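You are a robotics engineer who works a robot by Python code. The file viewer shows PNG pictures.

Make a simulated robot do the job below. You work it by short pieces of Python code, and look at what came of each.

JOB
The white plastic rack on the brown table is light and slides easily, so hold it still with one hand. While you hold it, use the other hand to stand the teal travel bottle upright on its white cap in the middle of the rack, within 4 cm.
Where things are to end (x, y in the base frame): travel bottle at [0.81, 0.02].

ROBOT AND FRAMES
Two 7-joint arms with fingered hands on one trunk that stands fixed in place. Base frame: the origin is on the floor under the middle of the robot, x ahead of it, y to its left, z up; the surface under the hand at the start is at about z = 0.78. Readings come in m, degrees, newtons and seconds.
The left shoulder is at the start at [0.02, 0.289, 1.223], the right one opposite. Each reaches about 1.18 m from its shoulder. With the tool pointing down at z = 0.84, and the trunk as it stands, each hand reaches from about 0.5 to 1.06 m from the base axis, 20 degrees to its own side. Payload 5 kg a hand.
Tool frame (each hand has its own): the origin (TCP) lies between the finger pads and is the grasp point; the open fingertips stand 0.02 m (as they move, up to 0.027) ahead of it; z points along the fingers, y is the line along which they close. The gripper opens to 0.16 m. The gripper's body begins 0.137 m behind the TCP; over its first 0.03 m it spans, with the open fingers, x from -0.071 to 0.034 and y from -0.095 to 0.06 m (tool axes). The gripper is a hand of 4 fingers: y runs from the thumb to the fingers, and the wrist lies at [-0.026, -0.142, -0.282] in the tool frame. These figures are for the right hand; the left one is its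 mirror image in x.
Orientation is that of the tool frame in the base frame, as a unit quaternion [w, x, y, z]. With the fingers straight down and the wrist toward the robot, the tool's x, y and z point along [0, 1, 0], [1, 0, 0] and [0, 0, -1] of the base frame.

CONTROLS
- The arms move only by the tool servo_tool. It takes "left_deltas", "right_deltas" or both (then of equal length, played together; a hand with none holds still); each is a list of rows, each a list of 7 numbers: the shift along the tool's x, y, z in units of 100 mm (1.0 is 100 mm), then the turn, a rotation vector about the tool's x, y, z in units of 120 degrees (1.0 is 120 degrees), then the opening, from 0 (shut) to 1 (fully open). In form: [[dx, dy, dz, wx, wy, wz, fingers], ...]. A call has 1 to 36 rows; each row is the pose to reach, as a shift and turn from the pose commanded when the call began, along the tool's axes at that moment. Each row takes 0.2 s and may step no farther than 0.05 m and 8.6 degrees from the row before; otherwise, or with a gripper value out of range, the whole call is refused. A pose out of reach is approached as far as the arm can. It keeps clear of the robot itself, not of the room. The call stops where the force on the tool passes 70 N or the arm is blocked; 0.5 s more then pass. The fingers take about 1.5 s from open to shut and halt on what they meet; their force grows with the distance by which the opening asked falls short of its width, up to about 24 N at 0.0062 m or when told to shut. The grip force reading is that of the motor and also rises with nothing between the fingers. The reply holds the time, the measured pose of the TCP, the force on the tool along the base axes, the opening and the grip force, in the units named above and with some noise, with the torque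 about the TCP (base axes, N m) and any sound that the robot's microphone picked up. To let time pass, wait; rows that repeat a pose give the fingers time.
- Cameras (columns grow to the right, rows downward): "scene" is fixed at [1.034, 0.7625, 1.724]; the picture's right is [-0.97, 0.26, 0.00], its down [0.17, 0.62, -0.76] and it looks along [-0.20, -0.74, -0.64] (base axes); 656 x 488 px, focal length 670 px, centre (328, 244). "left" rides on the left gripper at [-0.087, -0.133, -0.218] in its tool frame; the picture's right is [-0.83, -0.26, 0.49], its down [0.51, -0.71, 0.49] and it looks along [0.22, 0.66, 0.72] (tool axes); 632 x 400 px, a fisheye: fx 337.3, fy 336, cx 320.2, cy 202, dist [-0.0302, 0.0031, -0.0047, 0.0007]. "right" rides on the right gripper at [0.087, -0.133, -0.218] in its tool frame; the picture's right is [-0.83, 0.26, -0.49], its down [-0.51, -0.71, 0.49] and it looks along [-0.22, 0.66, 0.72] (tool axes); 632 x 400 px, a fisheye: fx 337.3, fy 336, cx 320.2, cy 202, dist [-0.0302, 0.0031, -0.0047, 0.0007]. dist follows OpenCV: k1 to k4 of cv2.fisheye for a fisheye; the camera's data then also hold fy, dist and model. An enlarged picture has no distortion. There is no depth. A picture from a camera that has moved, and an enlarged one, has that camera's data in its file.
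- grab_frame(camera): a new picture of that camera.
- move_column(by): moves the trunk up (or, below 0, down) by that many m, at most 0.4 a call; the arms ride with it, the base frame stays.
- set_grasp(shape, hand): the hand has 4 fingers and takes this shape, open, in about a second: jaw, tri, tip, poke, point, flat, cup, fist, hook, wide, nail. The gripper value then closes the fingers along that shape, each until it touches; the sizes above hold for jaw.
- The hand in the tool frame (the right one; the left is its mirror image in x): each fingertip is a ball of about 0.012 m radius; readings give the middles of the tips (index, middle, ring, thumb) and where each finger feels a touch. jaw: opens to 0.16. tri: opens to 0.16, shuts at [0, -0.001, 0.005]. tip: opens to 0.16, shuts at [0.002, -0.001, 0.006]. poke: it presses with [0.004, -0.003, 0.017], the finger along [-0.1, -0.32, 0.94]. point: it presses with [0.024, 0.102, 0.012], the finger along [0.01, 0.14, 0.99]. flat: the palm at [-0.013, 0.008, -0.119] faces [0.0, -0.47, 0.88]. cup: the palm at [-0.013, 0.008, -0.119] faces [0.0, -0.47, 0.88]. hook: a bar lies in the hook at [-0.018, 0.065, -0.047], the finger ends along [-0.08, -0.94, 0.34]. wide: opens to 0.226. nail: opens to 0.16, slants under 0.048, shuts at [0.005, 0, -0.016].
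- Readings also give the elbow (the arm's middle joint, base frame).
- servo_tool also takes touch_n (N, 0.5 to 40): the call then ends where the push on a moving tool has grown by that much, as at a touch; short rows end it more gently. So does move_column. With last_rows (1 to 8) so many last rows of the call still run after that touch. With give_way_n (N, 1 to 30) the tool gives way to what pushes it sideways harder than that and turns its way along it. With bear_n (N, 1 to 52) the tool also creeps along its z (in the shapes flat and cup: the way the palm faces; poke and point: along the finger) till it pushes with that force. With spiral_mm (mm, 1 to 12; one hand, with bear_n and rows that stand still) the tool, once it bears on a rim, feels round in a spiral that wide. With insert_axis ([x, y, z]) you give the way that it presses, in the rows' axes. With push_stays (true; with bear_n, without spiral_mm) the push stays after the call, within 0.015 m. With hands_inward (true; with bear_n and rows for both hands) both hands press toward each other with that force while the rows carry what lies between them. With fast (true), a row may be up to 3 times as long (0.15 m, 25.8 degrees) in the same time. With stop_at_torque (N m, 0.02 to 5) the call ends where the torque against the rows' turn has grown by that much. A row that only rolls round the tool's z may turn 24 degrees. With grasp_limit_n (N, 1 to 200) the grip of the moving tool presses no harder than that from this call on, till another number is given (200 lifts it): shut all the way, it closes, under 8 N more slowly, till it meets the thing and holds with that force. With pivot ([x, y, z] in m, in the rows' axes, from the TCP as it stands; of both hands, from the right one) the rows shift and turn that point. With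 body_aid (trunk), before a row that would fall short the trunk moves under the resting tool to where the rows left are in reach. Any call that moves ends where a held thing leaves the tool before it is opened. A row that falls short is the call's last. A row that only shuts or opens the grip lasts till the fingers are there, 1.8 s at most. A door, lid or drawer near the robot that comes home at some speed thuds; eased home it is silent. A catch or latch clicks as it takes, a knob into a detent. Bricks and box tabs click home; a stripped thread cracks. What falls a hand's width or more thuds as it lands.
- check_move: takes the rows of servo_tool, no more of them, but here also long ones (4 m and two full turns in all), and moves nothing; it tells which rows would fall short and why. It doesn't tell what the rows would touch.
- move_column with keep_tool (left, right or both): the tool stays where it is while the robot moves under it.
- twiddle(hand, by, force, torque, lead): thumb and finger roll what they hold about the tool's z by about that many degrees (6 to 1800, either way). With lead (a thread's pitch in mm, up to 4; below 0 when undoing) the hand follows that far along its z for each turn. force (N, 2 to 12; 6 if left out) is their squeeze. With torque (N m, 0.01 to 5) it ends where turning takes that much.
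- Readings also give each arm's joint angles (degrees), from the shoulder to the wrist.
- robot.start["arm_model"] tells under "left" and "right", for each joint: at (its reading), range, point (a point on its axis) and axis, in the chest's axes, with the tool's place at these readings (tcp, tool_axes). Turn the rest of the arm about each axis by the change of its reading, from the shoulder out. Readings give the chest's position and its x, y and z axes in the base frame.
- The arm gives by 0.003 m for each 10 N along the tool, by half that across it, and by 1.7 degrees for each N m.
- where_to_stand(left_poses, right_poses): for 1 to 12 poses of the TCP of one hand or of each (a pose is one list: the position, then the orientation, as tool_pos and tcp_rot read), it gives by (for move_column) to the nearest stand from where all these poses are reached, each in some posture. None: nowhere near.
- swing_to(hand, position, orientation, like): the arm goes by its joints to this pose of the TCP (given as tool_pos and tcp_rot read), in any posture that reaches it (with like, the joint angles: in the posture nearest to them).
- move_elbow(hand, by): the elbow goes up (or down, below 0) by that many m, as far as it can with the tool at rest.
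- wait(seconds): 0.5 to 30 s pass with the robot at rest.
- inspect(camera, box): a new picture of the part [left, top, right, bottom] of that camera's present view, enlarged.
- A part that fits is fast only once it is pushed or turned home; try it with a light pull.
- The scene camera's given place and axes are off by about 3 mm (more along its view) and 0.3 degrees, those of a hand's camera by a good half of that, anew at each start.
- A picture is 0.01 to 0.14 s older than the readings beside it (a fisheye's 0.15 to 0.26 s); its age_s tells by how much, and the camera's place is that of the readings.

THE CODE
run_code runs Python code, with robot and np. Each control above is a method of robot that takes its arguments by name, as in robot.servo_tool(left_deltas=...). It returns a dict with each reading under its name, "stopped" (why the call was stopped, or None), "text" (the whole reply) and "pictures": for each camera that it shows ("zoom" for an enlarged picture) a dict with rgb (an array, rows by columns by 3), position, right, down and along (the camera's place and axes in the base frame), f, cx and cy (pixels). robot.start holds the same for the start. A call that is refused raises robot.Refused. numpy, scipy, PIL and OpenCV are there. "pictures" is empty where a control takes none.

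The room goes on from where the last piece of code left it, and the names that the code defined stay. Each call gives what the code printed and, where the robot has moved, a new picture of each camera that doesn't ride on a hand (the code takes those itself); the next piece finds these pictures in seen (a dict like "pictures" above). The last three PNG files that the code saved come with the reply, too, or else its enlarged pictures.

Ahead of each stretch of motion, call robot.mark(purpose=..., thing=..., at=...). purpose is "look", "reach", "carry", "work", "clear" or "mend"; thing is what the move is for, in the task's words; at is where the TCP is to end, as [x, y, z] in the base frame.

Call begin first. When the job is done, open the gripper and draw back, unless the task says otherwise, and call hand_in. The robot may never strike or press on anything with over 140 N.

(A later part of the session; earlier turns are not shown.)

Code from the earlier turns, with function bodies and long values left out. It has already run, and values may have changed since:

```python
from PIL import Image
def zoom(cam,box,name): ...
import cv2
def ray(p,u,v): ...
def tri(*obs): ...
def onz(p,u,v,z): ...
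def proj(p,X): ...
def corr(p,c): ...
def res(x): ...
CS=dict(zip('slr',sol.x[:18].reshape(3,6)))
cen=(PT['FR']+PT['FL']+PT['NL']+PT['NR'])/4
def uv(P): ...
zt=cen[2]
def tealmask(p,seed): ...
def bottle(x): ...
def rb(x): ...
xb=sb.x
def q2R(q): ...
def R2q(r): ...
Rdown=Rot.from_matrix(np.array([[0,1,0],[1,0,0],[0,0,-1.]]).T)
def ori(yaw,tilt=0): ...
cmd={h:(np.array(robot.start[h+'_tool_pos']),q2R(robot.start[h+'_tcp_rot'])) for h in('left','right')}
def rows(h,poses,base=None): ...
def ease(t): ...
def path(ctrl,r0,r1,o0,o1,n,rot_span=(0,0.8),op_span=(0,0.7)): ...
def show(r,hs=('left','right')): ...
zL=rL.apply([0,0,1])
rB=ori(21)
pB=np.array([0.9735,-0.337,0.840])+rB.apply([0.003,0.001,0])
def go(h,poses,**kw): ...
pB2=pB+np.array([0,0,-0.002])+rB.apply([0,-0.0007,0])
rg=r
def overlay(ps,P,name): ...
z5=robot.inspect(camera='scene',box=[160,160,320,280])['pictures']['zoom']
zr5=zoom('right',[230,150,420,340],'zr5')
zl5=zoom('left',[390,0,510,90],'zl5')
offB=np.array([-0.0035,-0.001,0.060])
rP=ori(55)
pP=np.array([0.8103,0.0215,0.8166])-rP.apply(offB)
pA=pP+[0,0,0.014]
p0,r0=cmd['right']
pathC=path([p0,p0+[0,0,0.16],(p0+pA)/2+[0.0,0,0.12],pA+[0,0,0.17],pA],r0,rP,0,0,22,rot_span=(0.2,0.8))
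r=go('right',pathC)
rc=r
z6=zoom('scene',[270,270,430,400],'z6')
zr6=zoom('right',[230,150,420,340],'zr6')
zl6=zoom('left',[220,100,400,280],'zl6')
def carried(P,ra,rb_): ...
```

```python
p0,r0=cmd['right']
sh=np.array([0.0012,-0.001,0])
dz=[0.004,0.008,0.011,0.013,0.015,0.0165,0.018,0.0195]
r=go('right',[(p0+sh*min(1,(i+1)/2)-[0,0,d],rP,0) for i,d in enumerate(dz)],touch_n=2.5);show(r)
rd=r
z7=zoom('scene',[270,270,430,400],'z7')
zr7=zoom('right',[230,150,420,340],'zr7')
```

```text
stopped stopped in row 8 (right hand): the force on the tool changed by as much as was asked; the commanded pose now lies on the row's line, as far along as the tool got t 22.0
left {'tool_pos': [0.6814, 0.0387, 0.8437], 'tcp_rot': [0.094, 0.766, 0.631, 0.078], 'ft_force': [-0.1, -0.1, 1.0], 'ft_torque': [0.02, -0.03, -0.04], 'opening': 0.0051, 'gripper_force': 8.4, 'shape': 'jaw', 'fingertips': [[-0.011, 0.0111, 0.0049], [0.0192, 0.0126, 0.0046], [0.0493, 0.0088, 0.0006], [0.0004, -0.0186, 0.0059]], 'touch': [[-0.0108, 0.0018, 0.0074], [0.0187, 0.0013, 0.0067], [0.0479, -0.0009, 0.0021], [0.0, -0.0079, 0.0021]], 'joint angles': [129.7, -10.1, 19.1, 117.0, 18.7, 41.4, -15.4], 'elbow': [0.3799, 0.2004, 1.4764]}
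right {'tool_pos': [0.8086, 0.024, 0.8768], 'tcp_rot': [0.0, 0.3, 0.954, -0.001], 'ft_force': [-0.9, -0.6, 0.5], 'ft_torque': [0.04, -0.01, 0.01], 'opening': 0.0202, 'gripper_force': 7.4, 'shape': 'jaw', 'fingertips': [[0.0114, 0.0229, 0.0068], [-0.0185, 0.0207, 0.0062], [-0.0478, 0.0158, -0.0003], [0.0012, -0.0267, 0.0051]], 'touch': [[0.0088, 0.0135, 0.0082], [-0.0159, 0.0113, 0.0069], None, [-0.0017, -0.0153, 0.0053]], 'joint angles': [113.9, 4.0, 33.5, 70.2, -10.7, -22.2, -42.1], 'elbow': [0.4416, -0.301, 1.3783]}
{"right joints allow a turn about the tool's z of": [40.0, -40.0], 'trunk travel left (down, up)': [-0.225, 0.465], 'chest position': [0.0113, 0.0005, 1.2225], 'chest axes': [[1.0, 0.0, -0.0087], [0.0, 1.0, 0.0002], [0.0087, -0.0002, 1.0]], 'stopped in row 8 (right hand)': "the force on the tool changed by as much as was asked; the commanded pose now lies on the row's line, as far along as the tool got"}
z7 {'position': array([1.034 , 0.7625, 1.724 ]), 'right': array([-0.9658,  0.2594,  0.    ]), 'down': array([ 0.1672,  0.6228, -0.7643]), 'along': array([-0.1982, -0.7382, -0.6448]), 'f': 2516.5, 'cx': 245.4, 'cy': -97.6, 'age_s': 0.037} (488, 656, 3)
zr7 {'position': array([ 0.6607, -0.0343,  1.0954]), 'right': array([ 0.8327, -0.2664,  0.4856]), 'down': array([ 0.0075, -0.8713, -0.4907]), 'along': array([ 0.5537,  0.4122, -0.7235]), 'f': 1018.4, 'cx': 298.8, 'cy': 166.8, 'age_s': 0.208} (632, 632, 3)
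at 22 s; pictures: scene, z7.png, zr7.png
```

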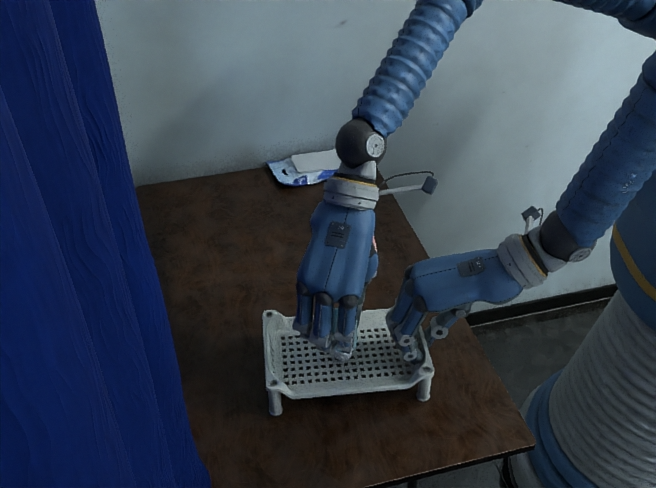

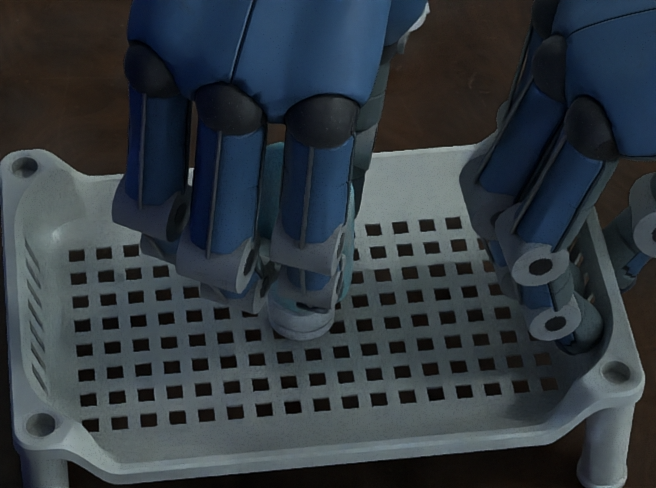

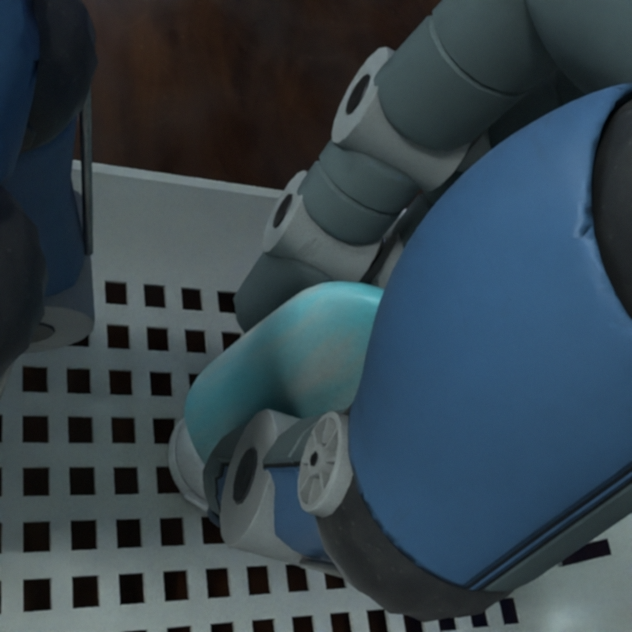

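```python
p0,r0=cmd['right']
pE=np.array([0.79,-0.22,1.06]);rE=ori(20)
pathO=[(p0,r0,0.26),(p0,r0,0.45)]
pathU=path([p0,p0+[0,0,0.12],p0+[0,0,0.2],p0+[0,-0.06,0.19],pE],r0,rE,0.45,1.0,16,rot_span=(0.42,1.0),op_span=(0.45,0.95))
for p,r_,o in pathU:print(p.round(3),round(o,2))
ck=robot.check_move(right_deltas=rows('right',pathO+pathU))['text'];print(ck)
if 'every row is in reach' in ck:
    robot.mark(purpose='clear',thing='teal travel bottle',at=[float(a) for a in pE])
    r=go('right',pathO+pathU);show(r)
    z8=zoom('scene',[240,270,450,430],'z8')
    zr8=robot.grab_frame(camera='right')['pictures']['right']
    Image.fromarray(zr8['rgb']).resize((1264,800),Image.LANCZOS).save('r8.png')
```

```text
[0.809 0.024 0.881] 0.45
[0.809 0.024 0.894] 0.45
[0.809 0.024 0.913] 0.45
[0.809 0.023 0.938] 0.45
[0.809 0.022 0.967] 0.45
[0.808 0.016 1.   ] 0.45
[0.808 0.002 1.032] 0.45
[ 0.806 -0.027  1.053] 0.5
[ 0.804 -0.062  1.061] 0.57
[ 0.801 -0.097  1.063] 0.64
[ 0.799 -0.13   1.063] 0.71
[ 0.796 -0.159  1.062] 0.78
[ 0.794 -0.184  1.061] 0.85
[ 0.792 -0.203  1.061] 0.92
[ 0.79  -0.216  1.06 ] 0.99
[ 0.79 -0.22  1.06] 1.0
every row is in reach
right fingertips at the last pose, as now bent (base frame): [[0.807, -0.201, 1.052], [0.815, -0.23, 1.053], [0.82, -0.259, 1.059], [0.764, -0.228, 1.054]]
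stopped None t 32.8
left {'tool_pos': [0.6822, 0.0357, 0.8422], 'tcp_rot': [0.094, 0.766, 0.631, 0.078], 'ft_force': [-0.2, -0.1, -0.3], 'ft_torque': [0.01, 0.0, -0.03], 'opening': 0.0051, 'gripper_force': 8.3, 'shape': 'jaw', 'fingertips': [[-0.011, 0.0111, 0.0049], [0.0192, 0.0126, 0.0046], [0.0493, 0.0088, 0.0006], [0.0004, -0.0186, 0.0059]], 'touch': [[-0.0111, 0.0015, 0.0073], [0.0191, 0.0011, 0.0069], [0.0485, -0.0007, 0.0001], [-0.0001, -0.0077, 0.0018]], 'joint angles': [129.6, -10.0, 19.1, 116.9, 18.6, 41.3, -15.4], 'elbow': [0.3786, 0.1997, 1.4746]}
right {'tool_pos': [0.7903, -0.2188, 1.0588], 'tcp_rot': [-0.001, 0.575, 0.818, 0.002], 'ft_force': [0.0, 0.3, 0.1], 'ft_torque': [0.0, -0.01, -0.03], 'opening': 0.152, 'gripper_force': 0.1, 'shape': 'jaw', 'fingertips': [[0.0111, 0.0898, 0.0058], [-0.0184, 0.0919, 0.006], [-0.0489, 0.0927, -0.0007], [0.0001, -0.0947, 0.0031]], 'joint angles': [144.1, 10.4, 10.7, 92.3, -5.1, -17.6, -17.5], 'elbow': [0.3071, -0.3634, 1.5611]}
{"right joints allow a turn about the tool's z of": [40.0, -90.0], 'trunk travel left (down, up)': [-0.225, 0.465], 'chest position': [0.01, -0.0011, 1.2226], 'chest axes': [[1.0, 0.0, -0.0081], [0.0, 1.0, 0.0013], [0.0081, -0.0013, 1.0]]}
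z8 {'position': array([1.034 , 0.7625, 1.724 ]), 'right': array([-0.9658,  0.2594,  0.    ]), 'down': array([ 0.1672,  0.6228, -0.7643]), 'along': array([-0.1982, -0.7382, -0.6448]), 'f': 2044.7, 'cx': 276.1, 'cy': -79.3, 'age_s': 0.042} (488, 656, 3)
at 34 s; pictures: scene, z8.png, r8.png
```

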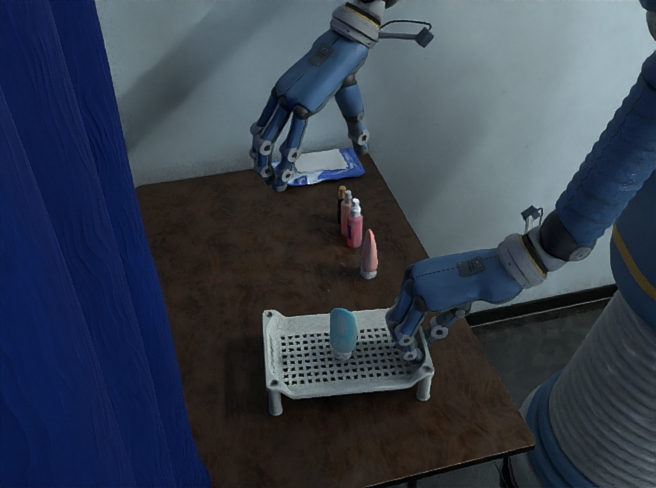

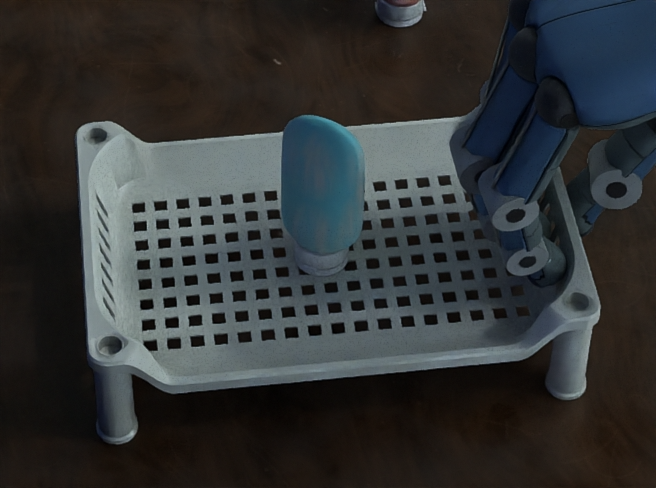

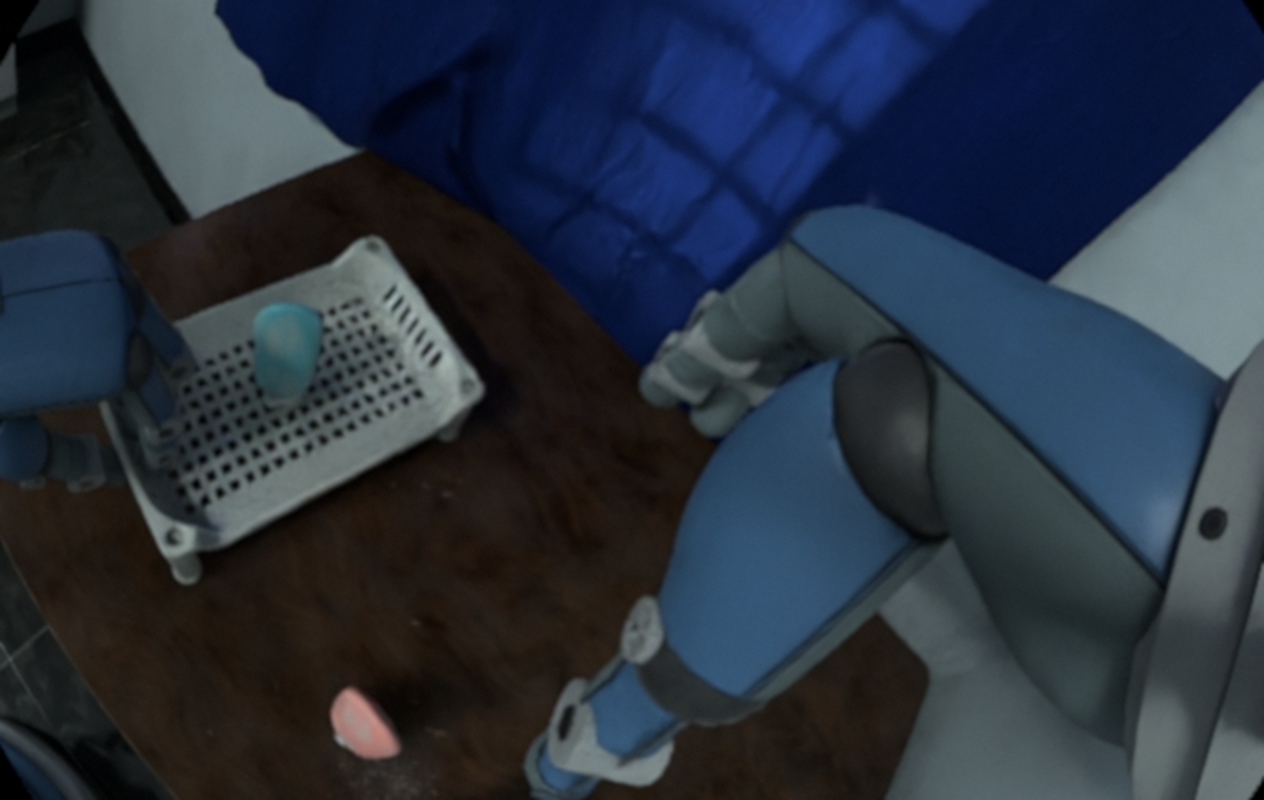

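```python
p0,r0=cmd['left']
pE=np.array([0.66,0.17,1.06]);rE=ori(-5,4)
pathO=[(p0,r0,0.33)]
pathU=path([p0,p0-zL*0.13,p0-zL*0.19+[0,0.03,0],pE],r0,rE,0.33,1.0,13,rot_span=(0.4,1.0),op_span=(0.45,1.0))
for p,r_,o in pathU:print(p.round(3),round(o,2))
ck=robot.check_move(left_deltas=rows('left',pathO+pathU))['text'];print(ck)
if 'every row is in reach' in ck:
    robot.mark(purpose='clear',thing='white plastic rack',at=[float(a) for a in pE])
    r=go('left',pathO+pathU);show(r)
    z9=zoom('scene',[240,270,450,430],'z9')
    zl9=zoom('left',[340,90,600,320],'zl9')
    zr9=zoom('right',[60,110,250,300],'zr9')
```

```text
[0.682 0.036 0.846] 0.33
[0.679 0.036 0.859] 0.33
[0.674 0.038 0.878] 0.33
[0.668 0.041 0.903] 0.33
[0.662 0.047 0.931] 0.33
[0.655 0.057 0.961] 0.34
[0.651 0.071 0.989] 0.44
[0.649 0.091 1.014] 0.53
[0.65  0.114 1.032] 0.63
[0.653 0.136 1.045] 0.72
[0.656 0.154 1.054] 0.81
[0.659 0.166 1.058] 0.91
[0.66 0.17 1.06] 1.0
every row is in reach
left fingertips at the last pose, as now bent (base frame): [[0.669, 0.16, 1.056], [0.672, 0.191, 1.057], [0.671, 0.22, 1.062], [0.639, 0.174, 1.055]]
stopped None t 41.2
left {'tool_pos': [0.6574, 0.1719, 1.0598], 'tcp_rot': [0.026, 0.736, 0.675, 0.024], 'ft_force': [0.3, -0.2, 0.3], 'ft_torque': [0.0, 0.03, 0.03], 'opening': 0.1522, 'gripper_force': 0.0, 'shape': 'jaw', 'fingertips': [[-0.0108, 0.088, 0.0053], [0.0192, 0.0921, 0.0063], [0.0474, 0.0921, -0.0006], [-0.0004, -0.0923, 0.0028]], 'joint angles': [160.7, -5.2, 7.3, 120.3, 24.5, 1.6, -20.1], 'elbow': [0.2005, 0.2416, 1.6332]}
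right {'tool_pos': [0.7898, -0.2187, 1.0591], 'tcp_rot': [-0.001, 0.575, 0.818, 0.002], 'ft_force': [0.1, -0.5, 0.5], 'ft_torque': [0.02, 0.0, 0.01], 'opening': 0.152, 'gripper_force': 0.1, 'shape': 'jaw', 'fingertips': [[0.0111, 0.0898, 0.0058], [-0.0184, 0.0919, 0.006], [-0.0489, 0.0927, -0.0007], [0.0001, -0.0947, 0.0031]], 'joint angles': [144.0, 10.5, 10.7, 92.2, -5.1, -17.6, -17.6], 'elbow': [0.3046, -0.3625, 1.5607]}
{"left joints allow a turn about the tool's z of": [210.0, -20.0], 'trunk travel left (down, up)': [-0.225, 0.465], 'chest position': [0.0096, -0.0004, 1.2215], 'chest axes': [[1.0, 0.0, -0.0075], [0.0, 1.0, 0.0007], [0.0075, -0.0007, 1.0]]}
z9 {'position': array([1.034 , 0.7625, 1.724 ]), 'right': array([-0.9658,  0.2594,  0.    ]), 'down': array([ 0.1672,  0.6228, -0.7643]), 'along': array([-0.1982, -0.7382, -0.6448]), 'f': 2044.7, 'cx': 276.1, 'cy': -79.3, 'age_s': 0.02} (488, 656, 3)
zl9 {'position': array([0.5032, 0.0984, 1.2691]), 'right': array([-0.2935, -0.8115, -0.5053]), 'down': array([-0.6279,  0.5623, -0.5382]), 'along': array([ 0.7209,  0.1593, -0.6745]), 'f': 543.5, 'cx': -32.2, 'cy': 307.6, 'age_s': 0.203} (632, 632, 3)
zr9 {'position': array([ 0.6355, -0.1835,  1.2787]), 'right': array([ 0.5271, -0.6981,  0.4847]), 'down': array([-0.494 , -0.7158, -0.4937]), 'along': array([ 0.6915,  0.0208, -0.7221]), 'f': 754.5, 'cx': 791.3, 'cy': 305.9, 'age_s': 0.207} (632, 632, 3)
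at 43 s; pictures: scene, z9.png, zl9.png, zr9.png
```

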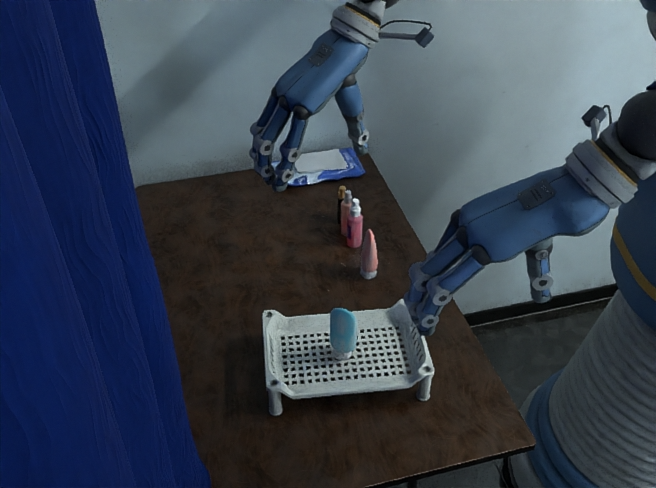

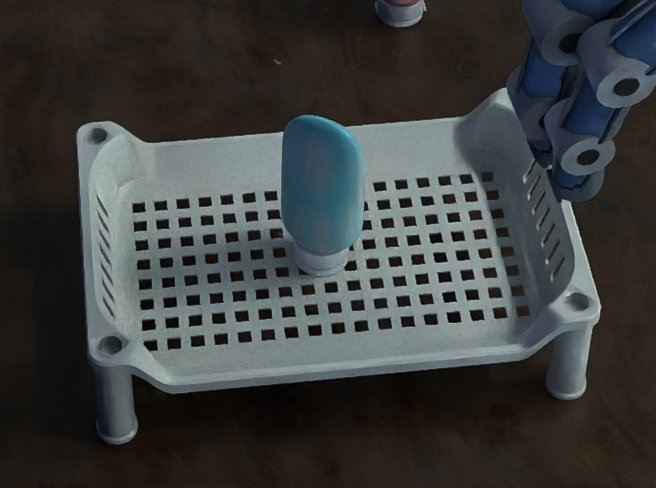

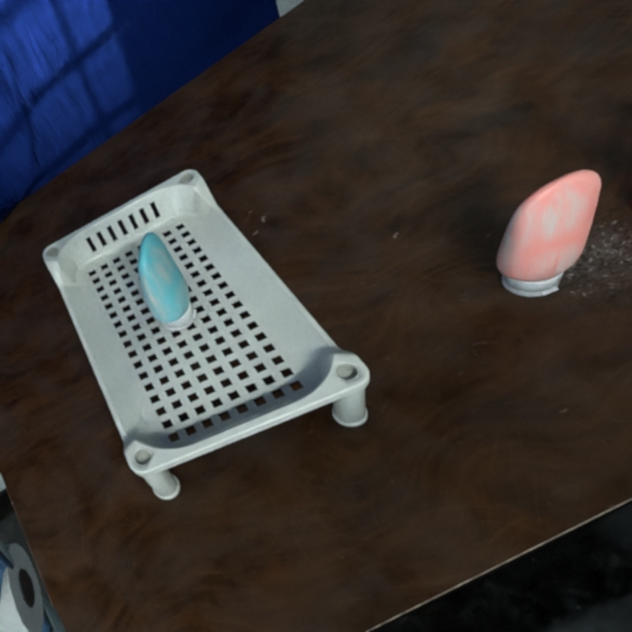

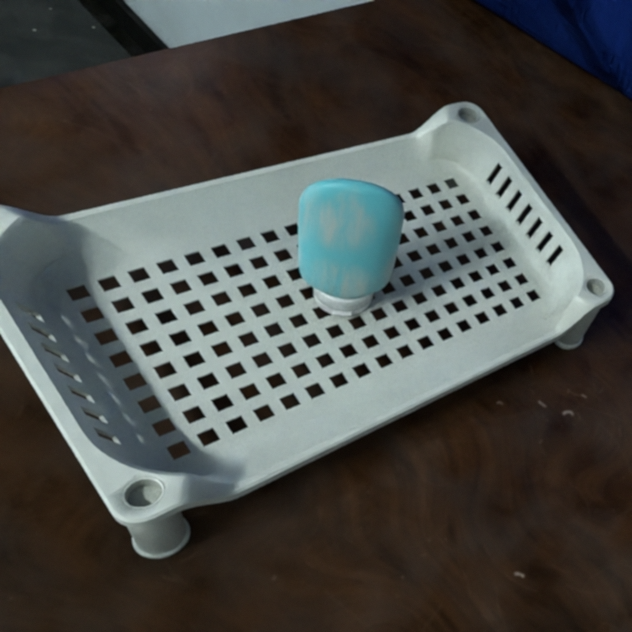

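```python
z9c=corr(z9,CS['s'])
print('cap',tri((z9c,323,260),(zl9,178,316),(zr9,344,297)))
print('top',tri((z9c,319,121),(zl9,150,238),(zr9,352,186)))
H={n:onz(z9c,u,v,zt) for n,(u,v) in dict(FR=(97,135),FL=(109,345),NL=(576,300)).items()}
print(H,'rack centre',(H['FR']+H['NL'])/2,'start',cen.round(4),'yaw',np.degrees(np.arctan2(*(H['FL']-H['NL'])[1::-1])))
```

```text
cap (array([0.8122, 0.0223, 0.8149]), [0.0012, 0.0007, 0.0015])
top (array([0.8123, 0.0194, 0.928 ]), [0.0018, 0.0022, 0.0024])
{'FR': array([ 0.9223, -0.0725,  0.8533]), 'FL': array([0.9461, 0.08  , 0.8533]), 'NL': array([0.6962, 0.1165, 0.8533])} rack centre [0.80925 0.022   0.8533 ] start [0.8121 0.0162 0.8533] yaw -8.309772705572835
at 43 s; pictures: none, as the robot has not moved
```

Request:
hand_in()

```text
Handed in.
```

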